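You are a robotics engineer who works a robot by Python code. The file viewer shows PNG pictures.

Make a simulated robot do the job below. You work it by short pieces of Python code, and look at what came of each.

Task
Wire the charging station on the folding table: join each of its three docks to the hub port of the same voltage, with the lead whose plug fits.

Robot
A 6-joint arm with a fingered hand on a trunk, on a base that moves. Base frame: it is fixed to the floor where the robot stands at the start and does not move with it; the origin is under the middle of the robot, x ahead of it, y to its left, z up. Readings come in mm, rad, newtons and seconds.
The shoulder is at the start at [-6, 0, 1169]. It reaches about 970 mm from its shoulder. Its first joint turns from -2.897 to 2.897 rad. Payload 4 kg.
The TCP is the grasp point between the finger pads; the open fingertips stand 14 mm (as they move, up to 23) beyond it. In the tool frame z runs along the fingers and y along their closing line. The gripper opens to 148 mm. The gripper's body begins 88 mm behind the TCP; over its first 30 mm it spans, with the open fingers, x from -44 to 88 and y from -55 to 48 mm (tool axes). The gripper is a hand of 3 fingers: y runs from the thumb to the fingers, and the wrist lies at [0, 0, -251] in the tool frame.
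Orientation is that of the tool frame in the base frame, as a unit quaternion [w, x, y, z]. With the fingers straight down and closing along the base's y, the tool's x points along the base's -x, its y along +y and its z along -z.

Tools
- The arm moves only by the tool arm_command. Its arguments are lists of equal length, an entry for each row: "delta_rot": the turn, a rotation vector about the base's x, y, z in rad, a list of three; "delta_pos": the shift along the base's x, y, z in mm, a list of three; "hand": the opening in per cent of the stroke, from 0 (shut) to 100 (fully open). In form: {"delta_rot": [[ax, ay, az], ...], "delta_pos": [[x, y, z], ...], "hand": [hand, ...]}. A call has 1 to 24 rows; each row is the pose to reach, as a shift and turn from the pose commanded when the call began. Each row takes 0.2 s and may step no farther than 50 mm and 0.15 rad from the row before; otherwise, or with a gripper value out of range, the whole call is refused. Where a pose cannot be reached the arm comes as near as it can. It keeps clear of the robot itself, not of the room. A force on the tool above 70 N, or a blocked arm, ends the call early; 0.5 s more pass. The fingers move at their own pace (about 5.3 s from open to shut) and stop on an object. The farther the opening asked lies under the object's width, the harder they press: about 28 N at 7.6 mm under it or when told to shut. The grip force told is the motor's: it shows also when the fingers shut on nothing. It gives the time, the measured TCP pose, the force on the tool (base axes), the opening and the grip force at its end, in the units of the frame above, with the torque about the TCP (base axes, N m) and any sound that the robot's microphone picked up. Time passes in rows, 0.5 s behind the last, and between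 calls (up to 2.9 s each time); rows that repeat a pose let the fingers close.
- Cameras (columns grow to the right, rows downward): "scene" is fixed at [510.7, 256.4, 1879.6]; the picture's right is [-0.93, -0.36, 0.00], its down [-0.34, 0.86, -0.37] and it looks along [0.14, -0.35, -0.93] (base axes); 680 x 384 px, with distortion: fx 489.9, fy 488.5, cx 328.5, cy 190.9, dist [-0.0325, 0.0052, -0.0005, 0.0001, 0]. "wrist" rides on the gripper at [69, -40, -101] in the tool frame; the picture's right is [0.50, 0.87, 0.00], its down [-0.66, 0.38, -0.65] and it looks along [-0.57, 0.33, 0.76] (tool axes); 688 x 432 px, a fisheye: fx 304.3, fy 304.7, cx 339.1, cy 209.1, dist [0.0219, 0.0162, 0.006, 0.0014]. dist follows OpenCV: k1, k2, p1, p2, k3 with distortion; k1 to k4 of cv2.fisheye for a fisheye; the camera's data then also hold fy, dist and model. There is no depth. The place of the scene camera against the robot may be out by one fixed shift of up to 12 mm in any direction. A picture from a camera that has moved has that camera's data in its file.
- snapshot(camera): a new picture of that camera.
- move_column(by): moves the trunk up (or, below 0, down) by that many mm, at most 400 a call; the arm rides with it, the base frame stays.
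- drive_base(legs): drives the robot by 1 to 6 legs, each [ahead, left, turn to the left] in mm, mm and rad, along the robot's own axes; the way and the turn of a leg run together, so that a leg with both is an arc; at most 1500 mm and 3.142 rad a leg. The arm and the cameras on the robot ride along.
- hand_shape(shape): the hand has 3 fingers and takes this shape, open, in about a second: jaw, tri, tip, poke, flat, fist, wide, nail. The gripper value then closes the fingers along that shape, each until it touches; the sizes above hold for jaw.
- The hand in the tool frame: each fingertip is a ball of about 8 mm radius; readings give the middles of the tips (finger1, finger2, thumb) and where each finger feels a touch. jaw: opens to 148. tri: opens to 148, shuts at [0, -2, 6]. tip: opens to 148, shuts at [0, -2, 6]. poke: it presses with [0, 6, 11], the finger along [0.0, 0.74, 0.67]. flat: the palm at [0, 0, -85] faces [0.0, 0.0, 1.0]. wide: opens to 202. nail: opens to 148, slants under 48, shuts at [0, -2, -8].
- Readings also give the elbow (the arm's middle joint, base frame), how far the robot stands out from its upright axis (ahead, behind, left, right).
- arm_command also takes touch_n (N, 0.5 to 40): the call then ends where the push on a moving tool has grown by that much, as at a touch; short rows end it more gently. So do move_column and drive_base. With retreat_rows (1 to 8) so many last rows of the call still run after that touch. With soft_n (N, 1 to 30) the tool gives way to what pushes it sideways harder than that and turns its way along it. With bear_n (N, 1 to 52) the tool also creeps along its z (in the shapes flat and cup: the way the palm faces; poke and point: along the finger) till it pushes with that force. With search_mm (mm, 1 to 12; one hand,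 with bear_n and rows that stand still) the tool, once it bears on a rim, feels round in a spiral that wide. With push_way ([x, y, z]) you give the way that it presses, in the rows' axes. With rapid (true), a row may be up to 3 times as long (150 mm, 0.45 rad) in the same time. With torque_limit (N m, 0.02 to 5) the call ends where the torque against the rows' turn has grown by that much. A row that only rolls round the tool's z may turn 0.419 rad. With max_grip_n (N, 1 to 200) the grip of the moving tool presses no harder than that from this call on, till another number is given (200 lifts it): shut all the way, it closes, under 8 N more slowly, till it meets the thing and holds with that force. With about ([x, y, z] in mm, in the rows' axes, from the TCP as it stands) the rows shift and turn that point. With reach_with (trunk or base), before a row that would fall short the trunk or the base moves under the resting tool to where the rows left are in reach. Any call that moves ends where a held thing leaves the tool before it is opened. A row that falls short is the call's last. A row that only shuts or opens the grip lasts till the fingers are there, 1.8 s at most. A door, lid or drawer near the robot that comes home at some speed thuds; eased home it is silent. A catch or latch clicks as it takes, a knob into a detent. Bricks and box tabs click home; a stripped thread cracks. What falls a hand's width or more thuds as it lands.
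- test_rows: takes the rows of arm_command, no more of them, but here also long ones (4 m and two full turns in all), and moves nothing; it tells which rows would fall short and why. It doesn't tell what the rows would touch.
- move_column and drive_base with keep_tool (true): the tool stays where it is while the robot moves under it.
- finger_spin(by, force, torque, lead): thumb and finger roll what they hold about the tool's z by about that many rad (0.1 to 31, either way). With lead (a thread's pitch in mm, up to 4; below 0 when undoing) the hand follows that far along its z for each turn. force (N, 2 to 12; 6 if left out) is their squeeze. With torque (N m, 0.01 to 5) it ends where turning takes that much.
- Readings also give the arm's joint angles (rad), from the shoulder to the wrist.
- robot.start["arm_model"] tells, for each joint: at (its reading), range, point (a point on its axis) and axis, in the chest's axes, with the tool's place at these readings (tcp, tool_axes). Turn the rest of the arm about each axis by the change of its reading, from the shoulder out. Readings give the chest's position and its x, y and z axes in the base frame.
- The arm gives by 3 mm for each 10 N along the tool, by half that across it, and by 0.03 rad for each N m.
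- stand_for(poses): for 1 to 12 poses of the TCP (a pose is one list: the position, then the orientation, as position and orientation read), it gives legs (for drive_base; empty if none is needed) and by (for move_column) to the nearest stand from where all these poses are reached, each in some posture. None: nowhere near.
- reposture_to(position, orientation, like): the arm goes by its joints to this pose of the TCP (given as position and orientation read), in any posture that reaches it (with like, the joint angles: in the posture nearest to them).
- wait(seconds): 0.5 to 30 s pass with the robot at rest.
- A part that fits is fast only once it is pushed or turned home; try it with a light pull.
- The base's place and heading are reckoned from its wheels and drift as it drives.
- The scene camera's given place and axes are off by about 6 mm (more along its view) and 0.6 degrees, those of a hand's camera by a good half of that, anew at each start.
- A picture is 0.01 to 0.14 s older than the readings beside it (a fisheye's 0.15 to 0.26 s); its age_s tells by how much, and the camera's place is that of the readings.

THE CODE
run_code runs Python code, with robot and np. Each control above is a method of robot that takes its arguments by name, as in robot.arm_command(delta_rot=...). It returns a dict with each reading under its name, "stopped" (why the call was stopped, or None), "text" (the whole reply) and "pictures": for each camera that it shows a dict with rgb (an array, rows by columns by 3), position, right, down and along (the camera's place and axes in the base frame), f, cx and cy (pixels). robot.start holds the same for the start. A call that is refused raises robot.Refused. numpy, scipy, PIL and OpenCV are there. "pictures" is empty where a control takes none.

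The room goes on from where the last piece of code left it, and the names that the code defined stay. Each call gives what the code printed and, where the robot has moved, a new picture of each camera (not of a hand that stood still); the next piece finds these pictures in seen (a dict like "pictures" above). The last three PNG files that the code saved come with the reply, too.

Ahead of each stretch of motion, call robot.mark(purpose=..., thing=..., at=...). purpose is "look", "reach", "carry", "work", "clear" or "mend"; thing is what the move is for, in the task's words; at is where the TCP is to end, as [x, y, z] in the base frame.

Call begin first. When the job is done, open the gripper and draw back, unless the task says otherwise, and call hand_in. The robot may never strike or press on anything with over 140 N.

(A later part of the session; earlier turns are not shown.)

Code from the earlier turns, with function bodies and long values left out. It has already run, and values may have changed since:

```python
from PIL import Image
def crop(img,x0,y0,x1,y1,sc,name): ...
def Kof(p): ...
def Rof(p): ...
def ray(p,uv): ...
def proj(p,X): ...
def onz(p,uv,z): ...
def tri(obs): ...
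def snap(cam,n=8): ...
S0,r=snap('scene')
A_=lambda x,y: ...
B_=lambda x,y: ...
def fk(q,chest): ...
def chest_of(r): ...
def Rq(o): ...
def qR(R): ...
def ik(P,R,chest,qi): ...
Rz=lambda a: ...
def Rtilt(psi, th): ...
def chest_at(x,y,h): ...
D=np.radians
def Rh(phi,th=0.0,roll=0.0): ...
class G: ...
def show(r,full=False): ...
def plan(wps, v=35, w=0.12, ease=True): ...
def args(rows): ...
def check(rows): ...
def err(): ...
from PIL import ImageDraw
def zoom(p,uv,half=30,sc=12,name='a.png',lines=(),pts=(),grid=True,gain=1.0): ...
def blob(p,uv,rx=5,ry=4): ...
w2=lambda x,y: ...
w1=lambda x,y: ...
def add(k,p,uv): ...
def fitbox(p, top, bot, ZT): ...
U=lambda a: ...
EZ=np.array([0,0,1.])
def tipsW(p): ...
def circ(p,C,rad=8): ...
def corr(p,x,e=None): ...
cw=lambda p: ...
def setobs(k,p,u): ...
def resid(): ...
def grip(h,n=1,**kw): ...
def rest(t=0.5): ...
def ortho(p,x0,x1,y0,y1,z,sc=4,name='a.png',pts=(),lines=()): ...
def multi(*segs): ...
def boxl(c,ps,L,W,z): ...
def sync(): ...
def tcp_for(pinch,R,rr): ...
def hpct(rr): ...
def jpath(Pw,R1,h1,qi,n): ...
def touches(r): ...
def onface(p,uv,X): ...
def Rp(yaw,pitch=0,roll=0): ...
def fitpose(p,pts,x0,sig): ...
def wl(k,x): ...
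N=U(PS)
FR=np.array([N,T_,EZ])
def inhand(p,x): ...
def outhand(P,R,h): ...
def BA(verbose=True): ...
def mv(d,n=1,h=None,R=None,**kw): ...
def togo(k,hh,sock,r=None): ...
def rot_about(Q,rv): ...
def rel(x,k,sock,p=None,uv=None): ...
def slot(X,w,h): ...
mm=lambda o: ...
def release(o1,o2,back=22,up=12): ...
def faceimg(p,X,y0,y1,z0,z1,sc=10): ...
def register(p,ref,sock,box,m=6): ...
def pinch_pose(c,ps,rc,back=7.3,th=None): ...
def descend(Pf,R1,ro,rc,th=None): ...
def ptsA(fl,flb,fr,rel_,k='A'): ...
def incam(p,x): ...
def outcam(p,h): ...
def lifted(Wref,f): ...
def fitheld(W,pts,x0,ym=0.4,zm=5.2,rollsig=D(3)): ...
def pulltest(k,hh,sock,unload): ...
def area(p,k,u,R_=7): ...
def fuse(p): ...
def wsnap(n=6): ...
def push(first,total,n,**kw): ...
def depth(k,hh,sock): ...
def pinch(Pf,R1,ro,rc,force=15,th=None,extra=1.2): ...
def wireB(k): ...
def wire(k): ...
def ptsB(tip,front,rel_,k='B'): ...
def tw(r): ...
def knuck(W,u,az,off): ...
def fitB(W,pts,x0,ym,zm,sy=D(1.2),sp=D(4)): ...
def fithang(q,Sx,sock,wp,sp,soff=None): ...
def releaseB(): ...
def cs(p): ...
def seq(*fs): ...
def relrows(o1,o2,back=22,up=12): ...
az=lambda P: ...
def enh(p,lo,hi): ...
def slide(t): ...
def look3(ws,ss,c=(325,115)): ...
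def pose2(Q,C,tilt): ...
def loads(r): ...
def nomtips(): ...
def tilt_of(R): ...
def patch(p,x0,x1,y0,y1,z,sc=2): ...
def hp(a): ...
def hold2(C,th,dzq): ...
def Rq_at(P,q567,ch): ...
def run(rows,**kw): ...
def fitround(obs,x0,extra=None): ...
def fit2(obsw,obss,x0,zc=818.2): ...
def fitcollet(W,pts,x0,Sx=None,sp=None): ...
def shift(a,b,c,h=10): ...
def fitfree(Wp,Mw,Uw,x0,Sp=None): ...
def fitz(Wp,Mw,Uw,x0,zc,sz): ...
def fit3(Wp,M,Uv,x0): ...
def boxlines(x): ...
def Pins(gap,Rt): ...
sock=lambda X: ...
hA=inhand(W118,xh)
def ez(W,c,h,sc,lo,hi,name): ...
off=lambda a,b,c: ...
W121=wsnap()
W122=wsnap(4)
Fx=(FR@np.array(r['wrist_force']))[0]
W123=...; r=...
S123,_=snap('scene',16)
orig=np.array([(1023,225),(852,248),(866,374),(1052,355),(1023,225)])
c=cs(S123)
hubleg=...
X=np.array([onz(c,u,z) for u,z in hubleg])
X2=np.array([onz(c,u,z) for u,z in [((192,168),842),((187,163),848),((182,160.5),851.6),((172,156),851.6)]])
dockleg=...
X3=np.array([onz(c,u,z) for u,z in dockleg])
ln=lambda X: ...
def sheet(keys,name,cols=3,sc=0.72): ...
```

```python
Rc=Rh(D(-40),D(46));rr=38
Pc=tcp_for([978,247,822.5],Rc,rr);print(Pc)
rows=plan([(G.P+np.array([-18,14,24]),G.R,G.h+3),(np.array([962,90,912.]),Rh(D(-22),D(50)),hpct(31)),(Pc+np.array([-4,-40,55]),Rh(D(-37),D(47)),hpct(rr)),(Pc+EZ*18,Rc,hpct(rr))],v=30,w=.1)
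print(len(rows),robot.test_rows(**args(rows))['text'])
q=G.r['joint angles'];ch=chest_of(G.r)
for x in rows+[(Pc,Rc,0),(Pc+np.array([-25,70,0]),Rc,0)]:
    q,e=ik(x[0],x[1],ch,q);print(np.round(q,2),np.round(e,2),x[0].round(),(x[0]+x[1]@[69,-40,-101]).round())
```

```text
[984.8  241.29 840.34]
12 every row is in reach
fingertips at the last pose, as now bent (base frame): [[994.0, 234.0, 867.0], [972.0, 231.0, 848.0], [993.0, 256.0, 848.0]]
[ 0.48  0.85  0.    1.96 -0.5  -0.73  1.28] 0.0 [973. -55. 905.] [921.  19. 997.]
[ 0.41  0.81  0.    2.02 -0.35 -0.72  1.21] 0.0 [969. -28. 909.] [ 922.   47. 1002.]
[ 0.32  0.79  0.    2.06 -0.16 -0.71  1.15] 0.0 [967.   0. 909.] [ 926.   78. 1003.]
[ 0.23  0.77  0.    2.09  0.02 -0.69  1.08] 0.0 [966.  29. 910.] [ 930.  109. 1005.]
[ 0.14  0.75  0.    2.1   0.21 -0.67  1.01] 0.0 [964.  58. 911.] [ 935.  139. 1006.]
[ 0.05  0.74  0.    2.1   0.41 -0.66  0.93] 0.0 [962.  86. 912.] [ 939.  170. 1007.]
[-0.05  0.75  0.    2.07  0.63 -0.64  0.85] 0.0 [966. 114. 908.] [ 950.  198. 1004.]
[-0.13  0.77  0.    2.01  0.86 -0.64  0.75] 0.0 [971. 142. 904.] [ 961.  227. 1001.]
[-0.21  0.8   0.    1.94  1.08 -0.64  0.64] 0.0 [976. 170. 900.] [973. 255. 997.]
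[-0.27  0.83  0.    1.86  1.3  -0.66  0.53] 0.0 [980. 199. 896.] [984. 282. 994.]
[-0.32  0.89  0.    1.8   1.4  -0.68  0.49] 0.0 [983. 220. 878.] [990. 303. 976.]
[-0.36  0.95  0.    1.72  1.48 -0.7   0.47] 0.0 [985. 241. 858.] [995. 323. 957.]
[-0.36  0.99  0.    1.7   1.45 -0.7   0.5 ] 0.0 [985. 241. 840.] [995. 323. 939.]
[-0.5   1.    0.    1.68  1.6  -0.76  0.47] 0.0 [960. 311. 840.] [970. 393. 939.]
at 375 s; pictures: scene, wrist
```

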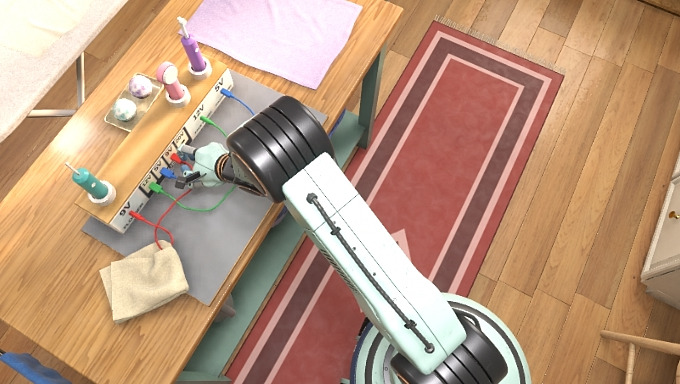

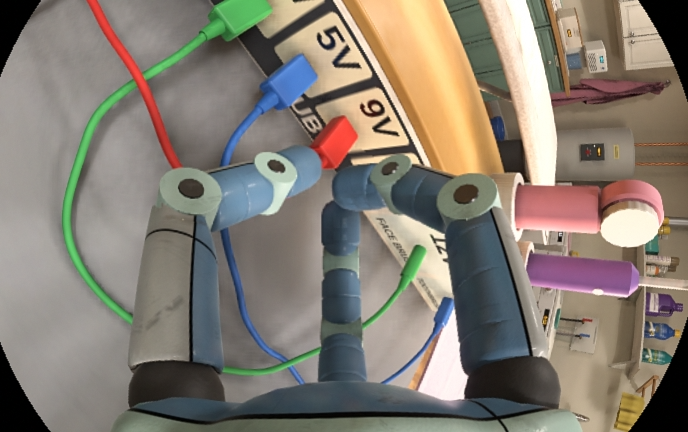

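```python
robot.mark(purpose="mend",thing="cloth dragged by the red lead",at=[float(v) for v in Pc])
r=run(rows);F0=np.array(r['wrist_force'])
W124=wsnap(4)
if not r['stopped']:
    r=run([(Pc+EZ*z,Rc,hpct(rr)) for z in [13,9,6,4,2,0.5,-1,-2.5,-4,-5.5,-7,-8.5]],touch_n=2.5);show(r);print(tw(r),touches(r),G.P,F0)
W125=wsnap(4);S125,_=snap('scene')
ortho(cs(S125),820,1100,-100,400,818,sc=2.7,name='a.png',lines=[orig],pts=tw(r)[1:])
```

```text
STOPPED: stopped in row 10: the force on the tool changed by as much as was asked; the commanded pose now lies on the row's line, as far along as the tool got
time: 380.3
position: [984.4, 242.0, 839.3]
orientation: [0.224, 0.917, -0.079, 0.321]
wrist_force: [0.5, -0.4, 2.9]
torque: [0.0, -0.04, 0.01]
grip_width: 58.7
gripper_force: 0.0
fingertips: [[31.7, 18.6, 6.2], [-33.0, 18.6, 6.4], [0.6, -37.3, 5.9]]
joint angles: [-0.36, 0.993, 0.0, 1.707, 1.447, -0.703, 0.508]
joints allow a turn about the tool's z of: [2.443, -3.491]
chest position: [340.8, 176.4, 1170.5]
stopped in row 10: the force on the tool changed by as much as was asked; the commanded pose now lies on the row's line, as far along as the tool got
[[1007.24  222.6   861.47]
 [ 956.78  222.58  820.97]
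 [ 998.9   272.37  822.15]] [] [984.4 242.  839.3] [-0.1 -0.2  0.1]
at 380 s; pictures: scene, wrist, a.png
```

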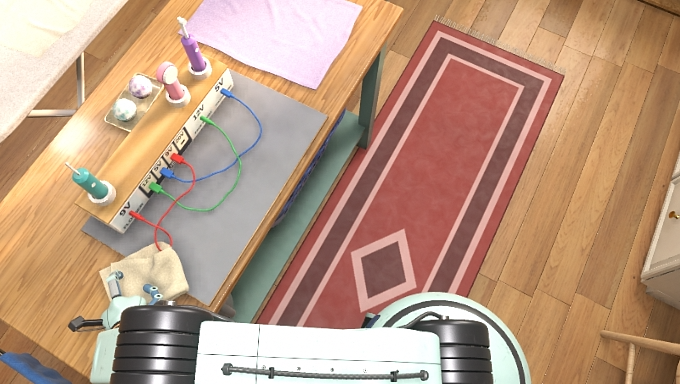

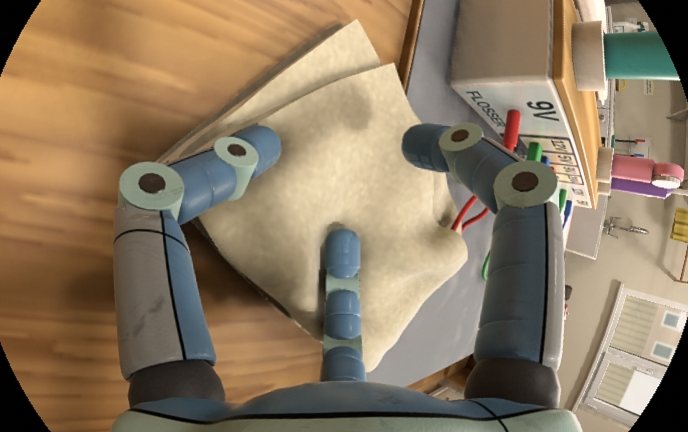

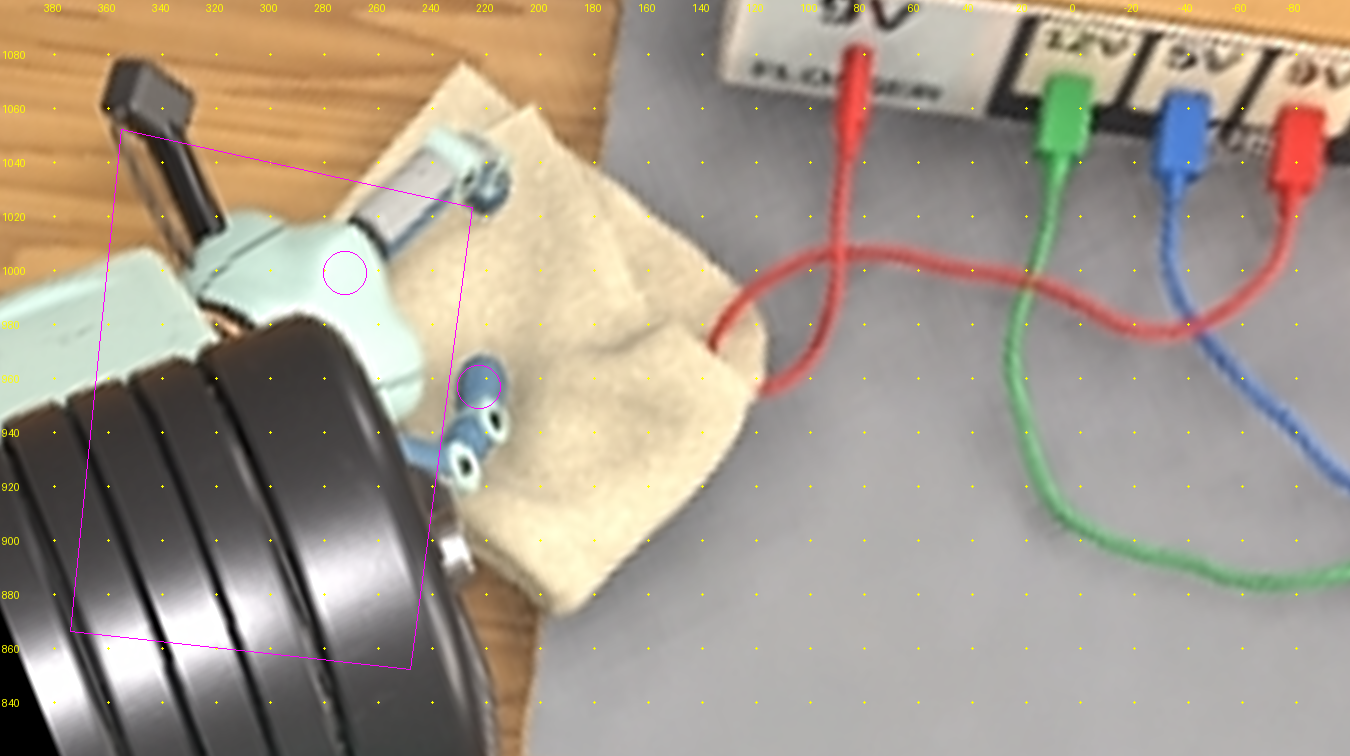

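```python
P=G.P.copy();R=G.R;h=G.h;dv=np.array([-12,40,-0.3])
robot.mark(purpose="mend",thing="cloth dragged by the red lead",at=[float(v) for v in P+dv])
r=run([(P+dv*(i+1)/9,R,h) for i in range(9)],touch_n=4.5);show(r);print(tw(r))
W126=wsnap(4);S126,_=snap('scene')
ortho(cs(S126),820,1100,-100,400,818,sc=2.7,name='a.png',lines=[orig],pts=tw(r)[1:])
ortho(cw(W126),820,1100,50,400,814,sc=3,name='b.png',lines=[orig])
ortho(cw(W125),820,1100,50,400,814,sc=3,name='c.png',lines=[orig])
```

```text
time: 382.5
position: [971.5, 281.5, 839.1]
orientation: [0.224, 0.917, -0.078, 0.322]
wrist_force: [1.4, -1.0, 1.8]
torque: [-0.03, 0.01, 0.04]
grip_width: 58.7
gripper_force: 0.0
fingertips: [[31.7, 18.6, 6.2], [-31.8, 19.5, 4.8], [0.2, -38.8, 6.6]]
joint angles: [-0.438, 1.0, 0.0, 1.691, 1.531, -0.738, 0.49]
joints allow a turn about the tool's z of: [2.443, -3.491]
chest position: [340.8, 176.4, 1170.5]
[[994.35 262.17 861.32]
 [943.74 261.94 822.93]
 [986.46 312.9  820.68]]
at 383 s; pictures: scene, wrist, a.png, b.png, c.png
```

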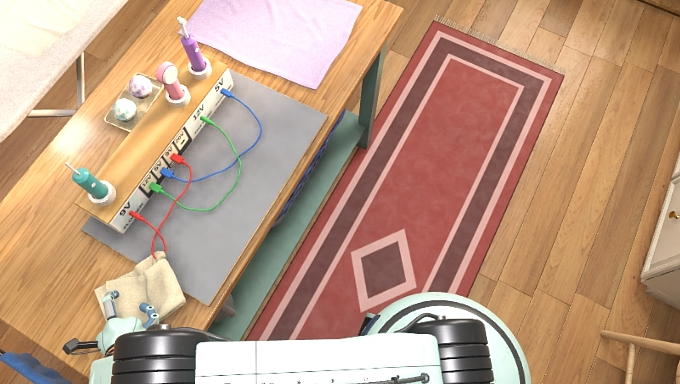

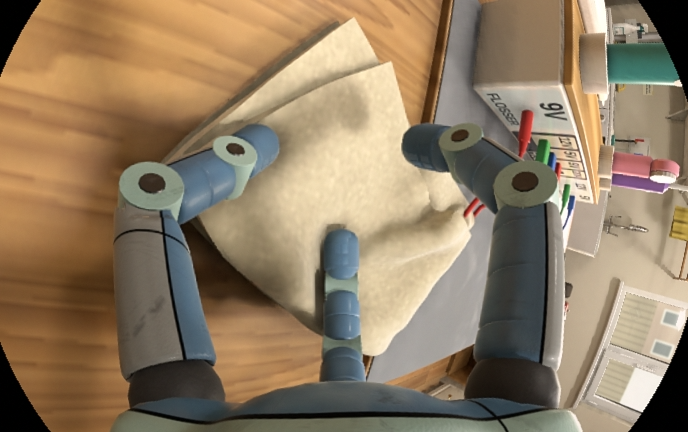

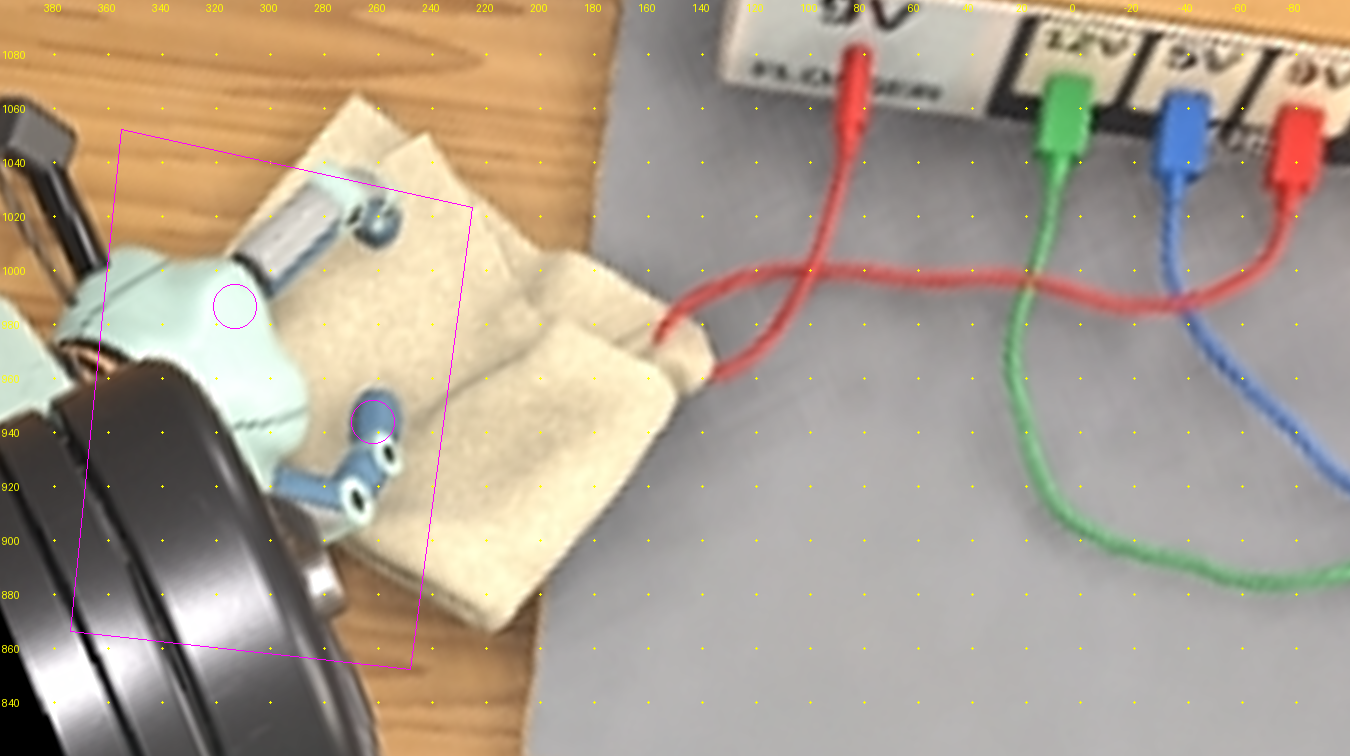

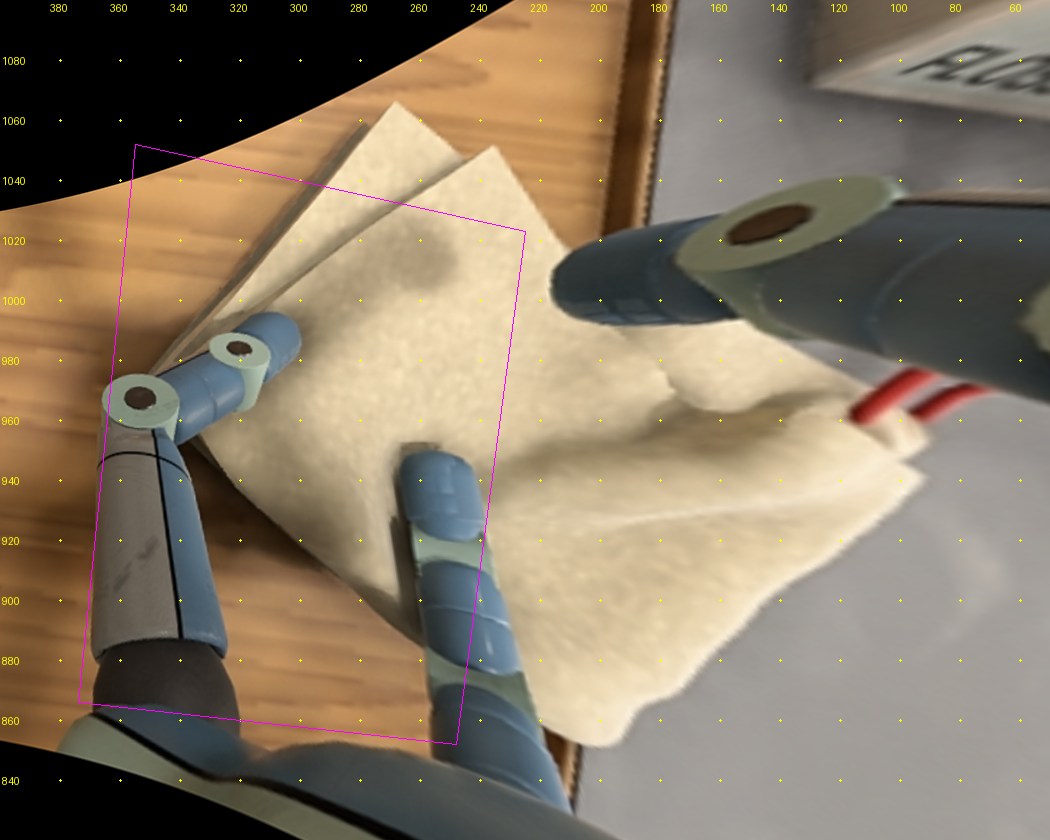

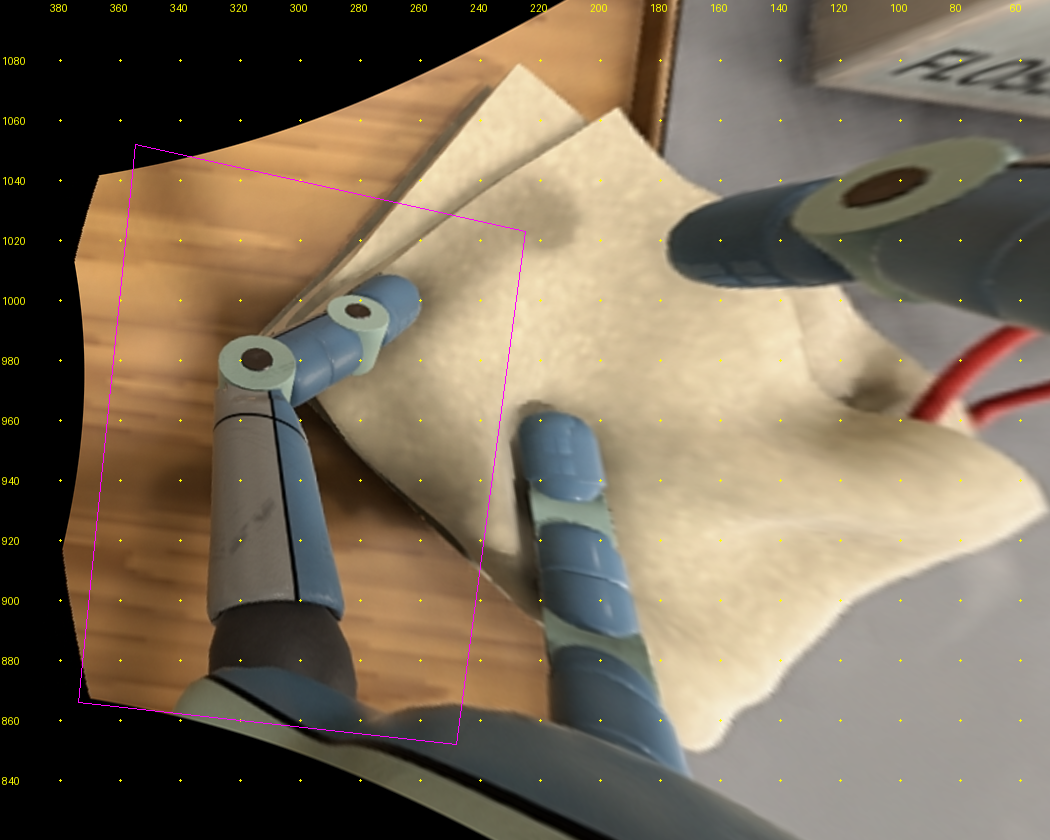

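```python
P=G.P.copy();R=G.R;h=G.h;dv=np.array([-13,19,-0.5])
robot.mark(purpose="mend",thing="cloth dragged by the red lead",at=[float(v) for v in P+dv])
r=run([(P+dv*(i+1)/8,R,h) for i in range(8)],touch_n=2.5);show(r);print(tw(r))
W127=wsnap(4);S127,_=snap('scene')
ortho(cs(S127),820,1100,-100,400,818,sc=2.7,name='a.png',lines=[orig],pts=tw(r)[1:])
ortho(cw(W127),820,1100,50,400,814,sc=3,name='b.png',lines=[orig])
```

```text
time: 384.6
position: [960.3, 300.8, 838.8]
orientation: [0.225, 0.917, -0.078, 0.321]
wrist_force: [0.7, -0.5, 2.6]
torque: [-0.03, 0.0, 0.05]
grip_width: 60.2
gripper_force: 0.1
fingertips: [[31.7, 18.6, 6.2], [-33.2, 18.4, 5.7], [0.1, -38.0, 4.9]]
joint angles: [-0.483, 1.0, 0.0, 1.7, 1.56, -0.757, 0.503]
joints allow a turn about the tool's z of: [2.443, -3.491]
chest position: [340.8, 176.3, 1170.5]
[[983.17 281.49 861.01]
 [932.21 281.8  820.82]
 [974.01 332.23 821.7 ]]
at 385 s; pictures: scene, wrist, a.png, b.png
```

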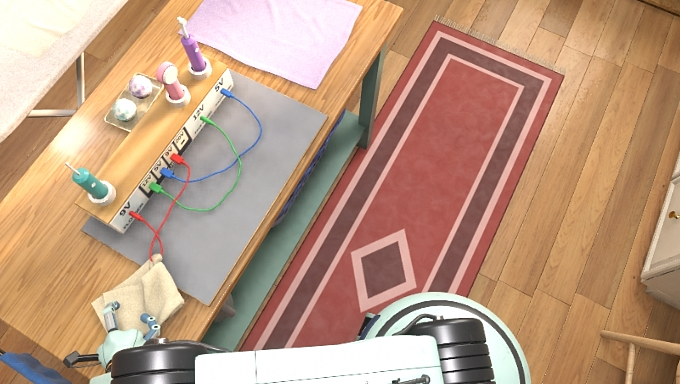

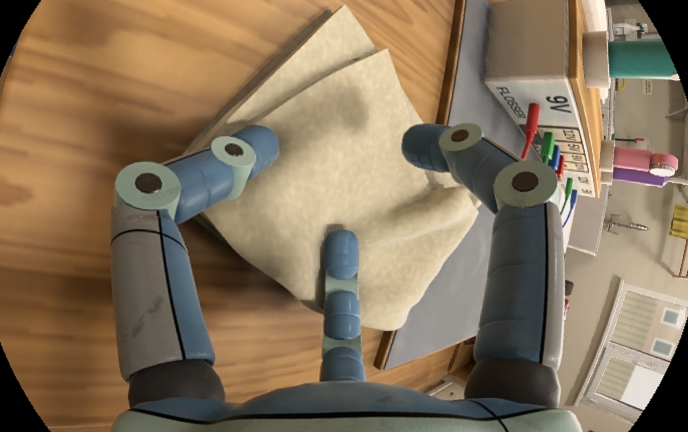

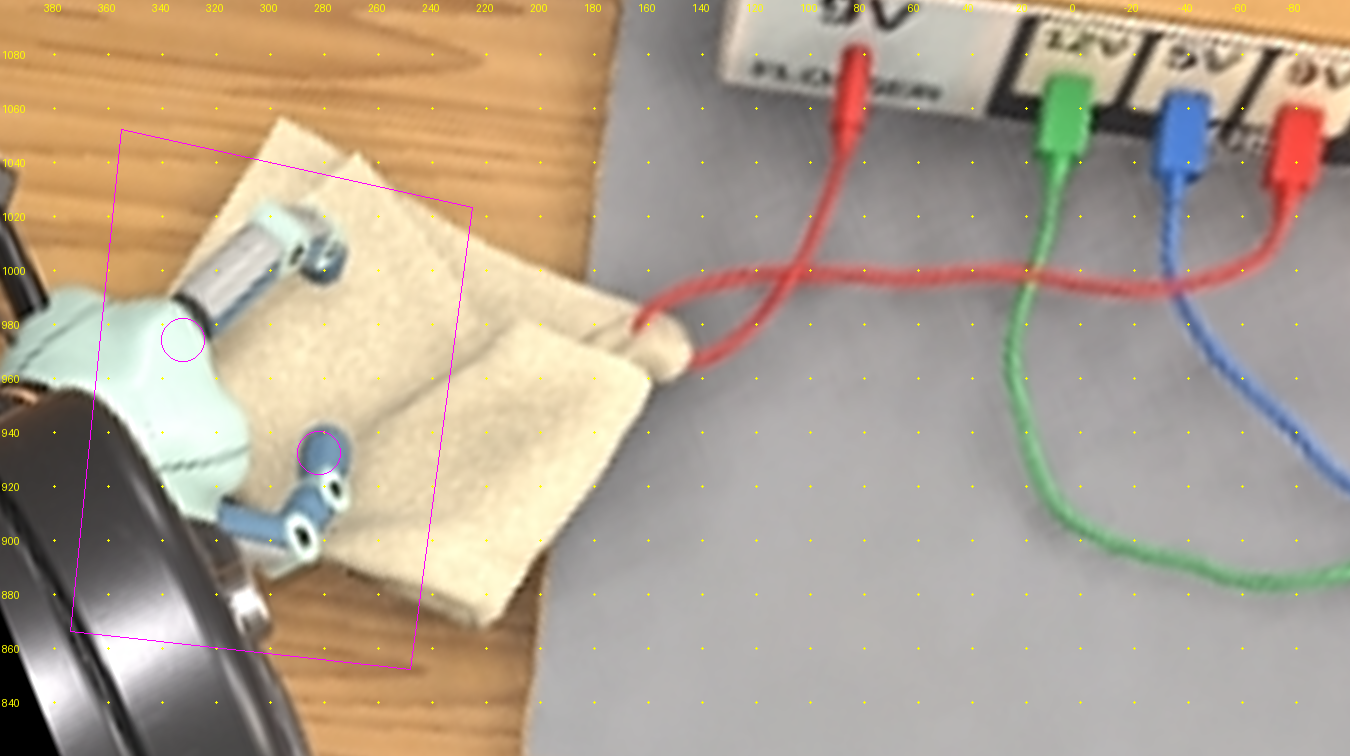

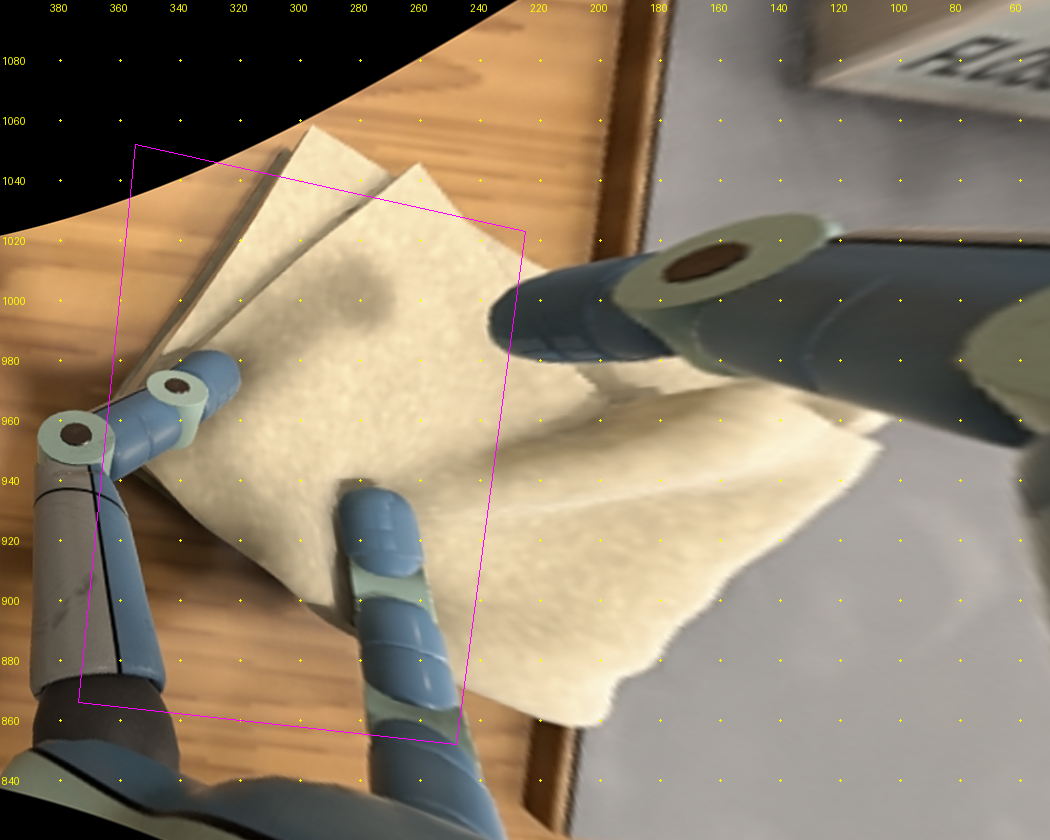

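```python
P=G.P.copy();R=G.R;h=G.h;dv=np.array([-2,20,0.3])
robot.mark(purpose="mend",thing="cloth dragged by the red lead",at=[float(v) for v in P+dv])
r=run([(P+dv*(i+1)/12,R,h) for i in range(12)],touch_n=2.0);show(r);print(tw(r))
W128=wsnap(4);S128,_=snap('scene')
ortho(cs(S128),820,1100,-100,400,818,sc=2.7,name='a.png',lines=[orig],pts=tw(r)[1:])
ortho(cw(W128),820,1100,50,420,814,sc=3,name='b.png',lines=[orig])
```

```text
time: 387.5
position: [957.6, 321.1, 840.3]
orientation: [0.225, 0.917, -0.078, 0.321]
wrist_force: [0.7, -2.4, 3.0]
torque: [-0.02, 0.0, 0.06]
grip_width: 58.8
gripper_force: 0.1
fingertips: [[31.7, 18.6, 6.2], [-33.2, 18.4, 5.7], [0.1, -37.8, 5.7]]
joint angles: [-0.518, 1.009, 0.0, 1.67, 1.614, -0.773, 0.471]
joints allow a turn about the tool's z of: [2.443, -3.491]
chest position: [340.8, 176.2, 1170.5]
[[980.47 301.79 862.51]
 [929.51 302.1  822.32]
 [971.69 351.98 822.72]]
at 388 s; pictures: scene, wrist, a.png, b.png
```

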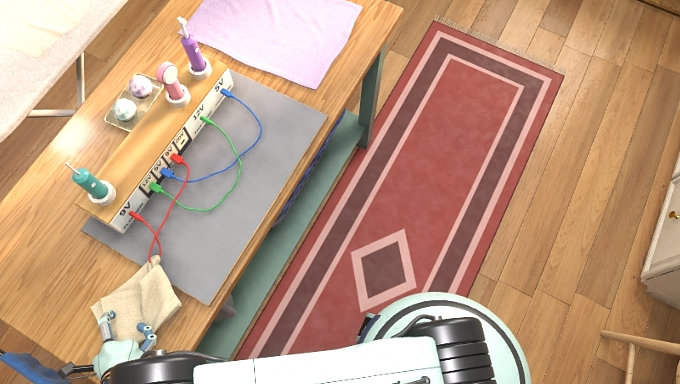

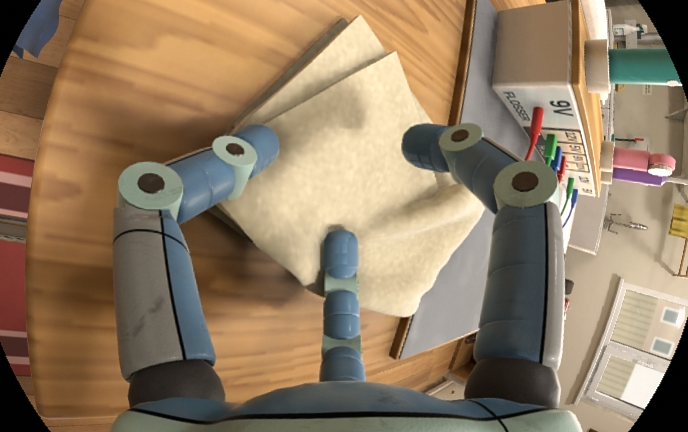

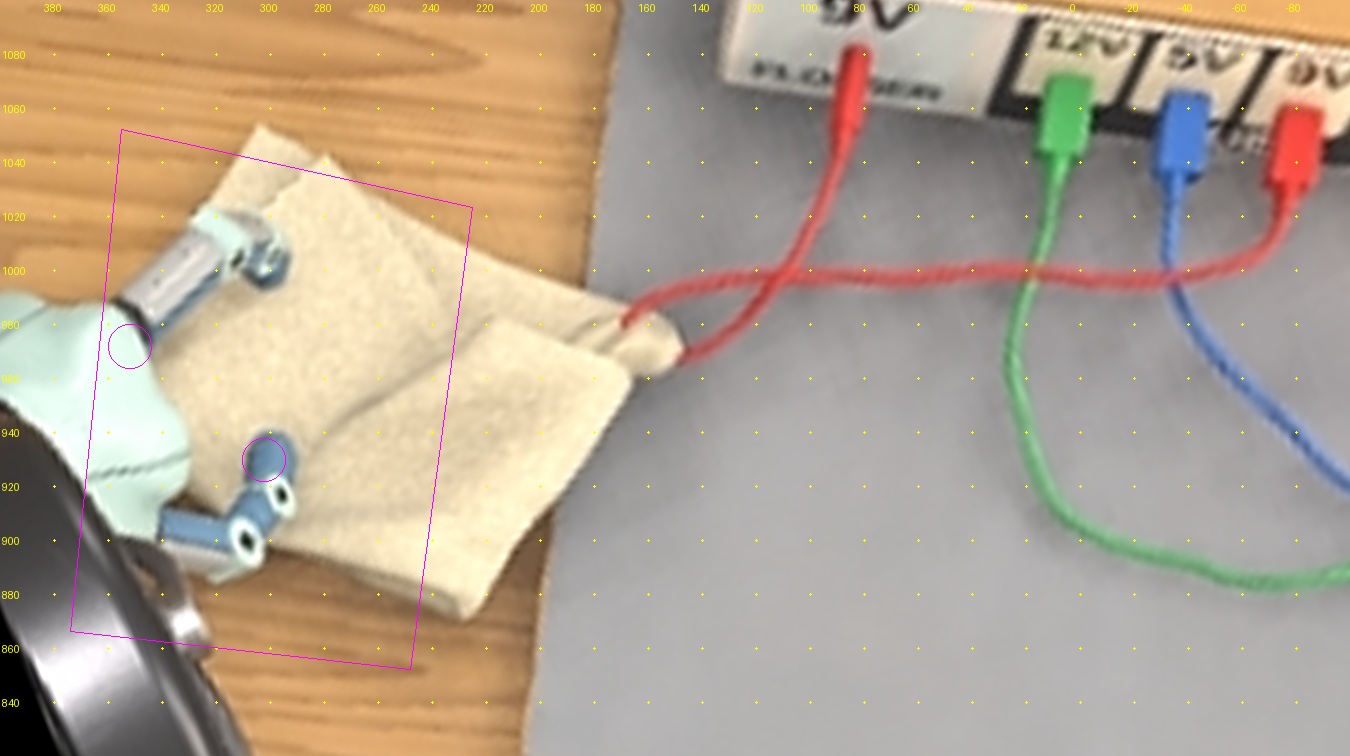

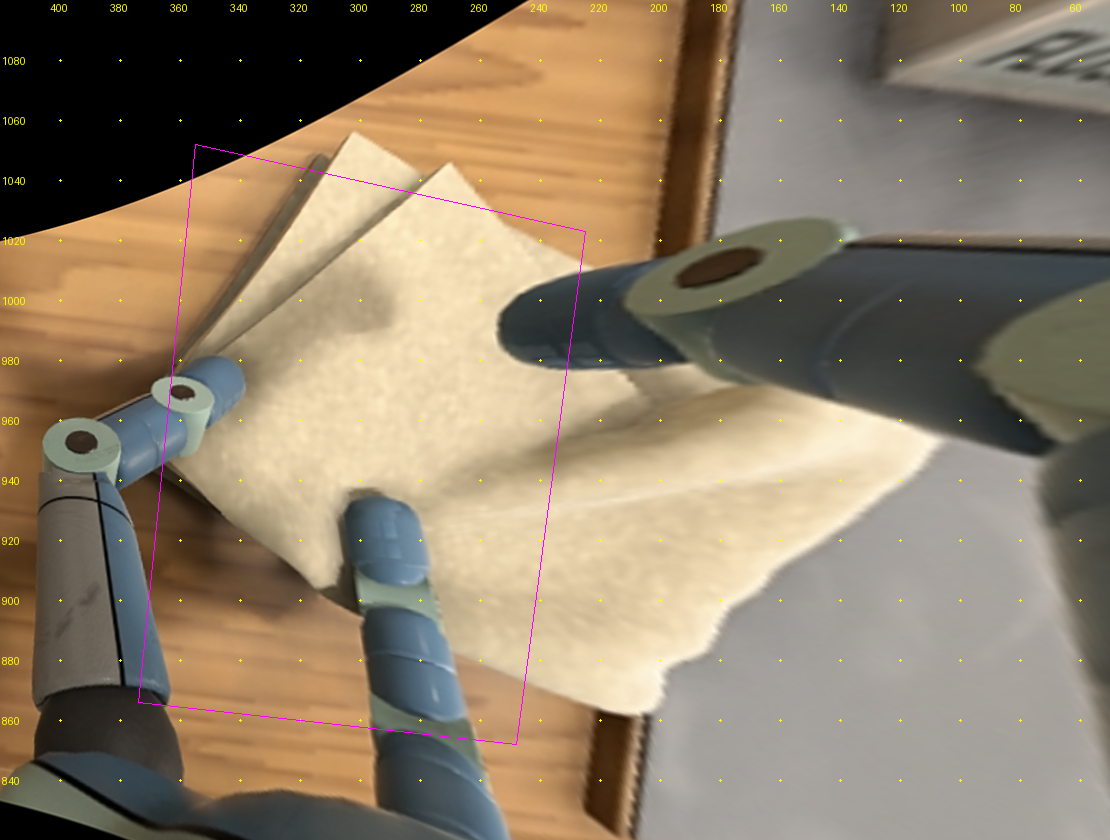

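```python
P=G.P.copy();R=G.R;h=G.h
robot.mark(purpose="clear",thing="cloth",at=[float(v) for v in P+np.array([-20,22,48])])
rows=[(P+EZ*z,R,h) for z in (1,2,3,4,5,6.5,8.5,12,18)]+[(P+np.array([-6,7,30]),R,h),(P+np.array([-20,22,48]),R,h)]
r=run(rows);show(r)
W129=wsnap(4);S129,_=snap('scene')
ortho(cs(S129),820,1100,-100,400,818,sc=2.7,name='a.png',lines=[orig])
ortho(cw(W129),820,1100,50,420,814,sc=3,name='b.png',lines=[orig])
```

```text
time: 390.2
position: [939.2, 342.7, 887.6]
orientation: [0.225, 0.917, -0.079, 0.32]
wrist_force: [0.1, 0.0, -0.1]
torque: [-0.03, 0.0, -0.02]
grip_width: 59.5
gripper_force: 0.2
fingertips: [[31.7, 18.6, 6.2], [-33.2, 18.4, 5.7], [0.1, -37.8, 5.7]]
joint angles: [-0.578, 0.897, 0.0, 1.733, 1.714, -0.805, 0.405]
joints allow a turn about the tool's z of: [2.618, -3.316]
chest position: [340.8, 176.5, 1170.4]
at 390 s; pictures: scene, wrist, a.png, b.png
```

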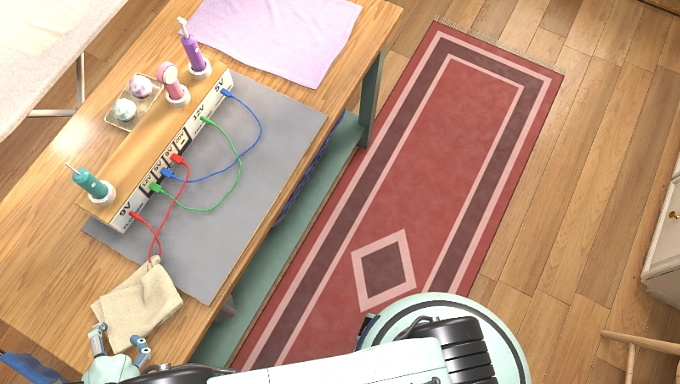

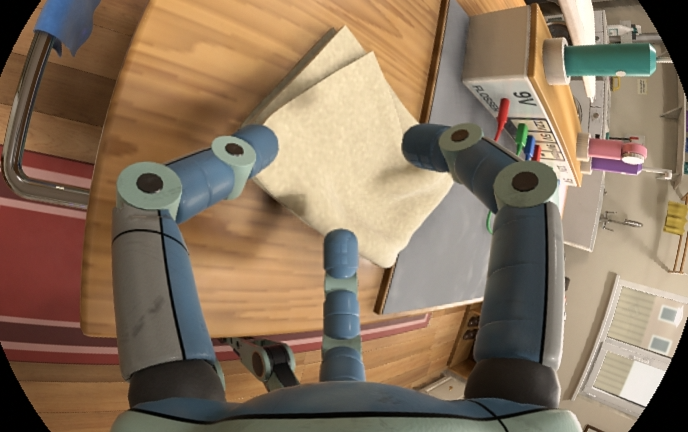

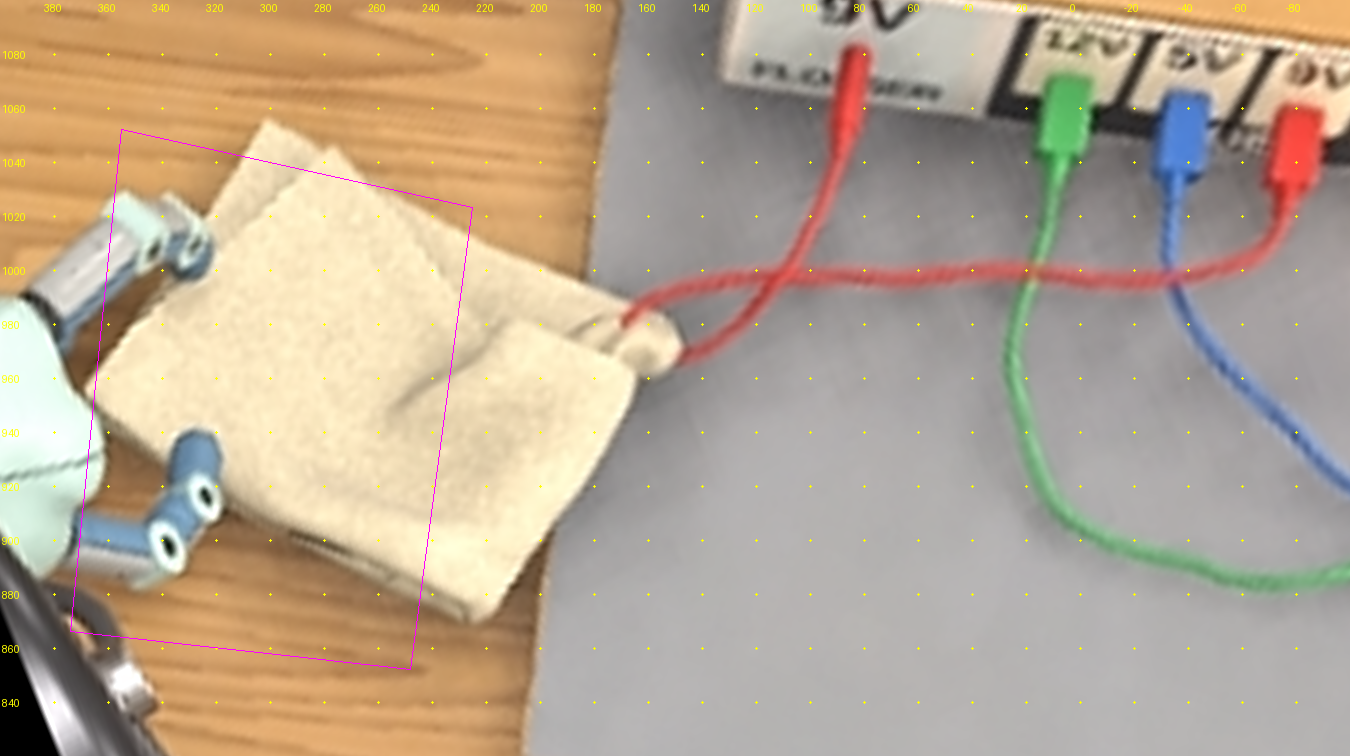

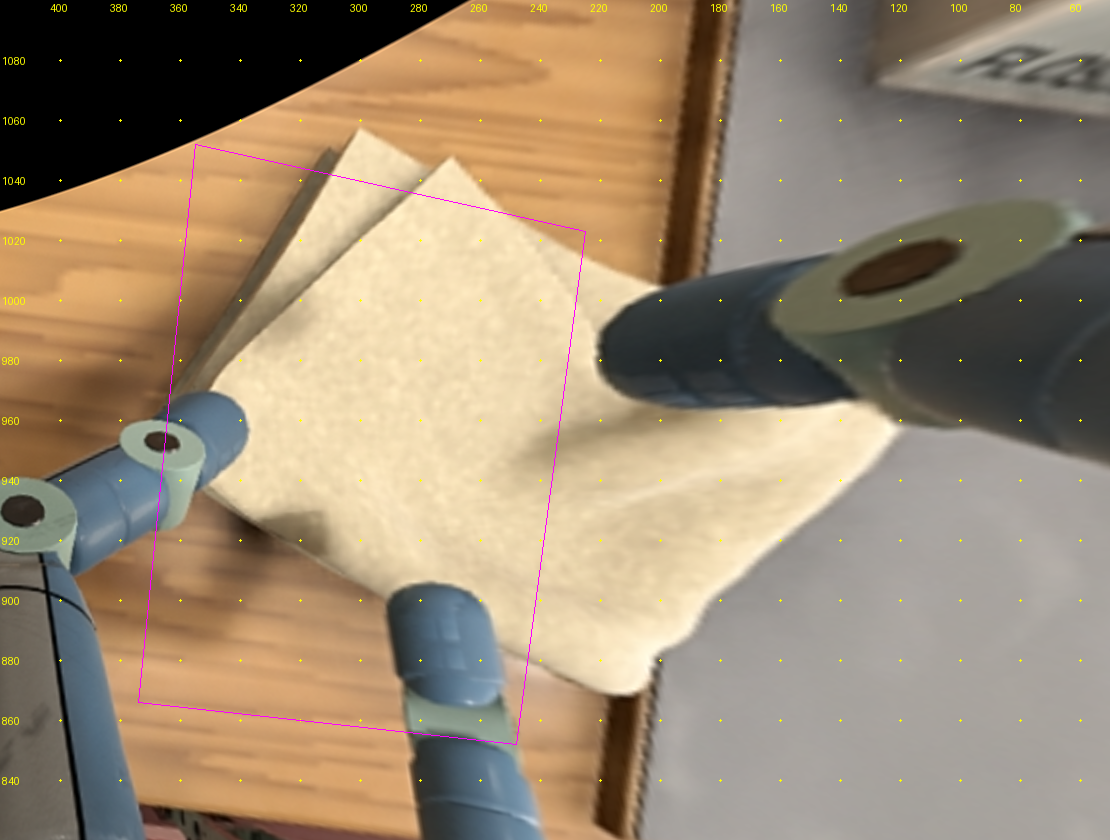

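```python
S130,_=snap('scene',20);W130=wsnap(10)
for n,c_ in dict(red_dock=(133,214),green_hub=(154,186),blue_hub=(166,172),red_hub=(175,157),green_dock=(205,119),blue_dock=(226,92),flosser=(92,187),brush=(172,82),tooth=(193,52),dish=(132,97),towel=(314,84),matcorner=(208,300),cloth=(95,306)).items():
    print(n,'vs before slide',shift(S125,S130,c_,5),'| vs start',shift(S0,S130,c_,8) if n in('flosser','brush','tooth','dish','towel','matcorner') else '', '| vs last',shift(S129,S130,c_,5))
zoom(cs(S130),(185,165),(90,90),6,'a.png')
zoom(cw(W130),(515,125),(45,45),10,'b.png')
m=Image.new('RGB',(1020,1152));m.paste(Image.fromarray(S0['rgb']).resize((1020,576),Image.BICUBIC),(0,0));m.paste(Image.fromarray(S130['rgb']).resize((1020,576),Image.BICUBIC),(0,576));m.save('c.png')
```

```text
red_dock vs before slide (array([-0.12,  0.12]), 0.97) | vs start  | vs last (array([0., 0.]), 1.0)
green_hub vs before slide (array([0., 0.]), 1.0) | vs start  | vs last (array([0., 0.]), 1.0)
blue_hub vs before slide (array([0., 0.]), 0.99) | vs start  | vs last (array([0., 0.]), 0.99)
red_hub vs before slide (array([-0.12,  0.25]), 0.98) | vs start  | vs last (array([0., 0.]), 1.0)
green_dock vs before slide (array([0., 0.]), 0.99) | vs start  | vs last (array([0., 0.]), 0.99)
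blue_dock vs before slide (array([0., 0.]), 0.99) | vs start  | vs last (array([0., 0.]), 1.0)
flosser vs before slide (array([0., 0.]), 1.0) | vs start (array([-2.12, -1.5 ]), 0.98) | vs last (array([0., 0.]), 1.0)
brush vs before slide (array([0., 0.]), 1.0) | vs start (array([-0.5 , -0.75]), 0.97) | vs last (array([0., 0.]), 1.0)
tooth vs before slide (array([0.  , 0.12]), 0.99) | vs start (array([-0.38, -0.5 ]), 0.99) | vs last (array([0., 0.]), 1.0)
dish vs before slide (array([0., 0.]), 1.0) | vs start (array([0., 0.]), 1.0) | vs last (array([0., 0.]), 1.0)
towel vs before slide (array([ 0.  , -0.12]), 0.99) | vs start (array([0., 0.]), 1.0) | vs last (array([ 0.  , -0.12]), 0.99)
matcorner vs before slide (array([-0.12,  0.  ]), 0.99) | vs start (array([-0.25, -0.25]), 0.97) | vs last (array([ 0.  , -0.12]), 0.99)
cloth vs before slide (array([-3.38, -6.  ]), 0.38) | vs start  | vs last (array([0., 0.]), 1.0)
at 390 s; pictures: a.png, b.png, c.png
```

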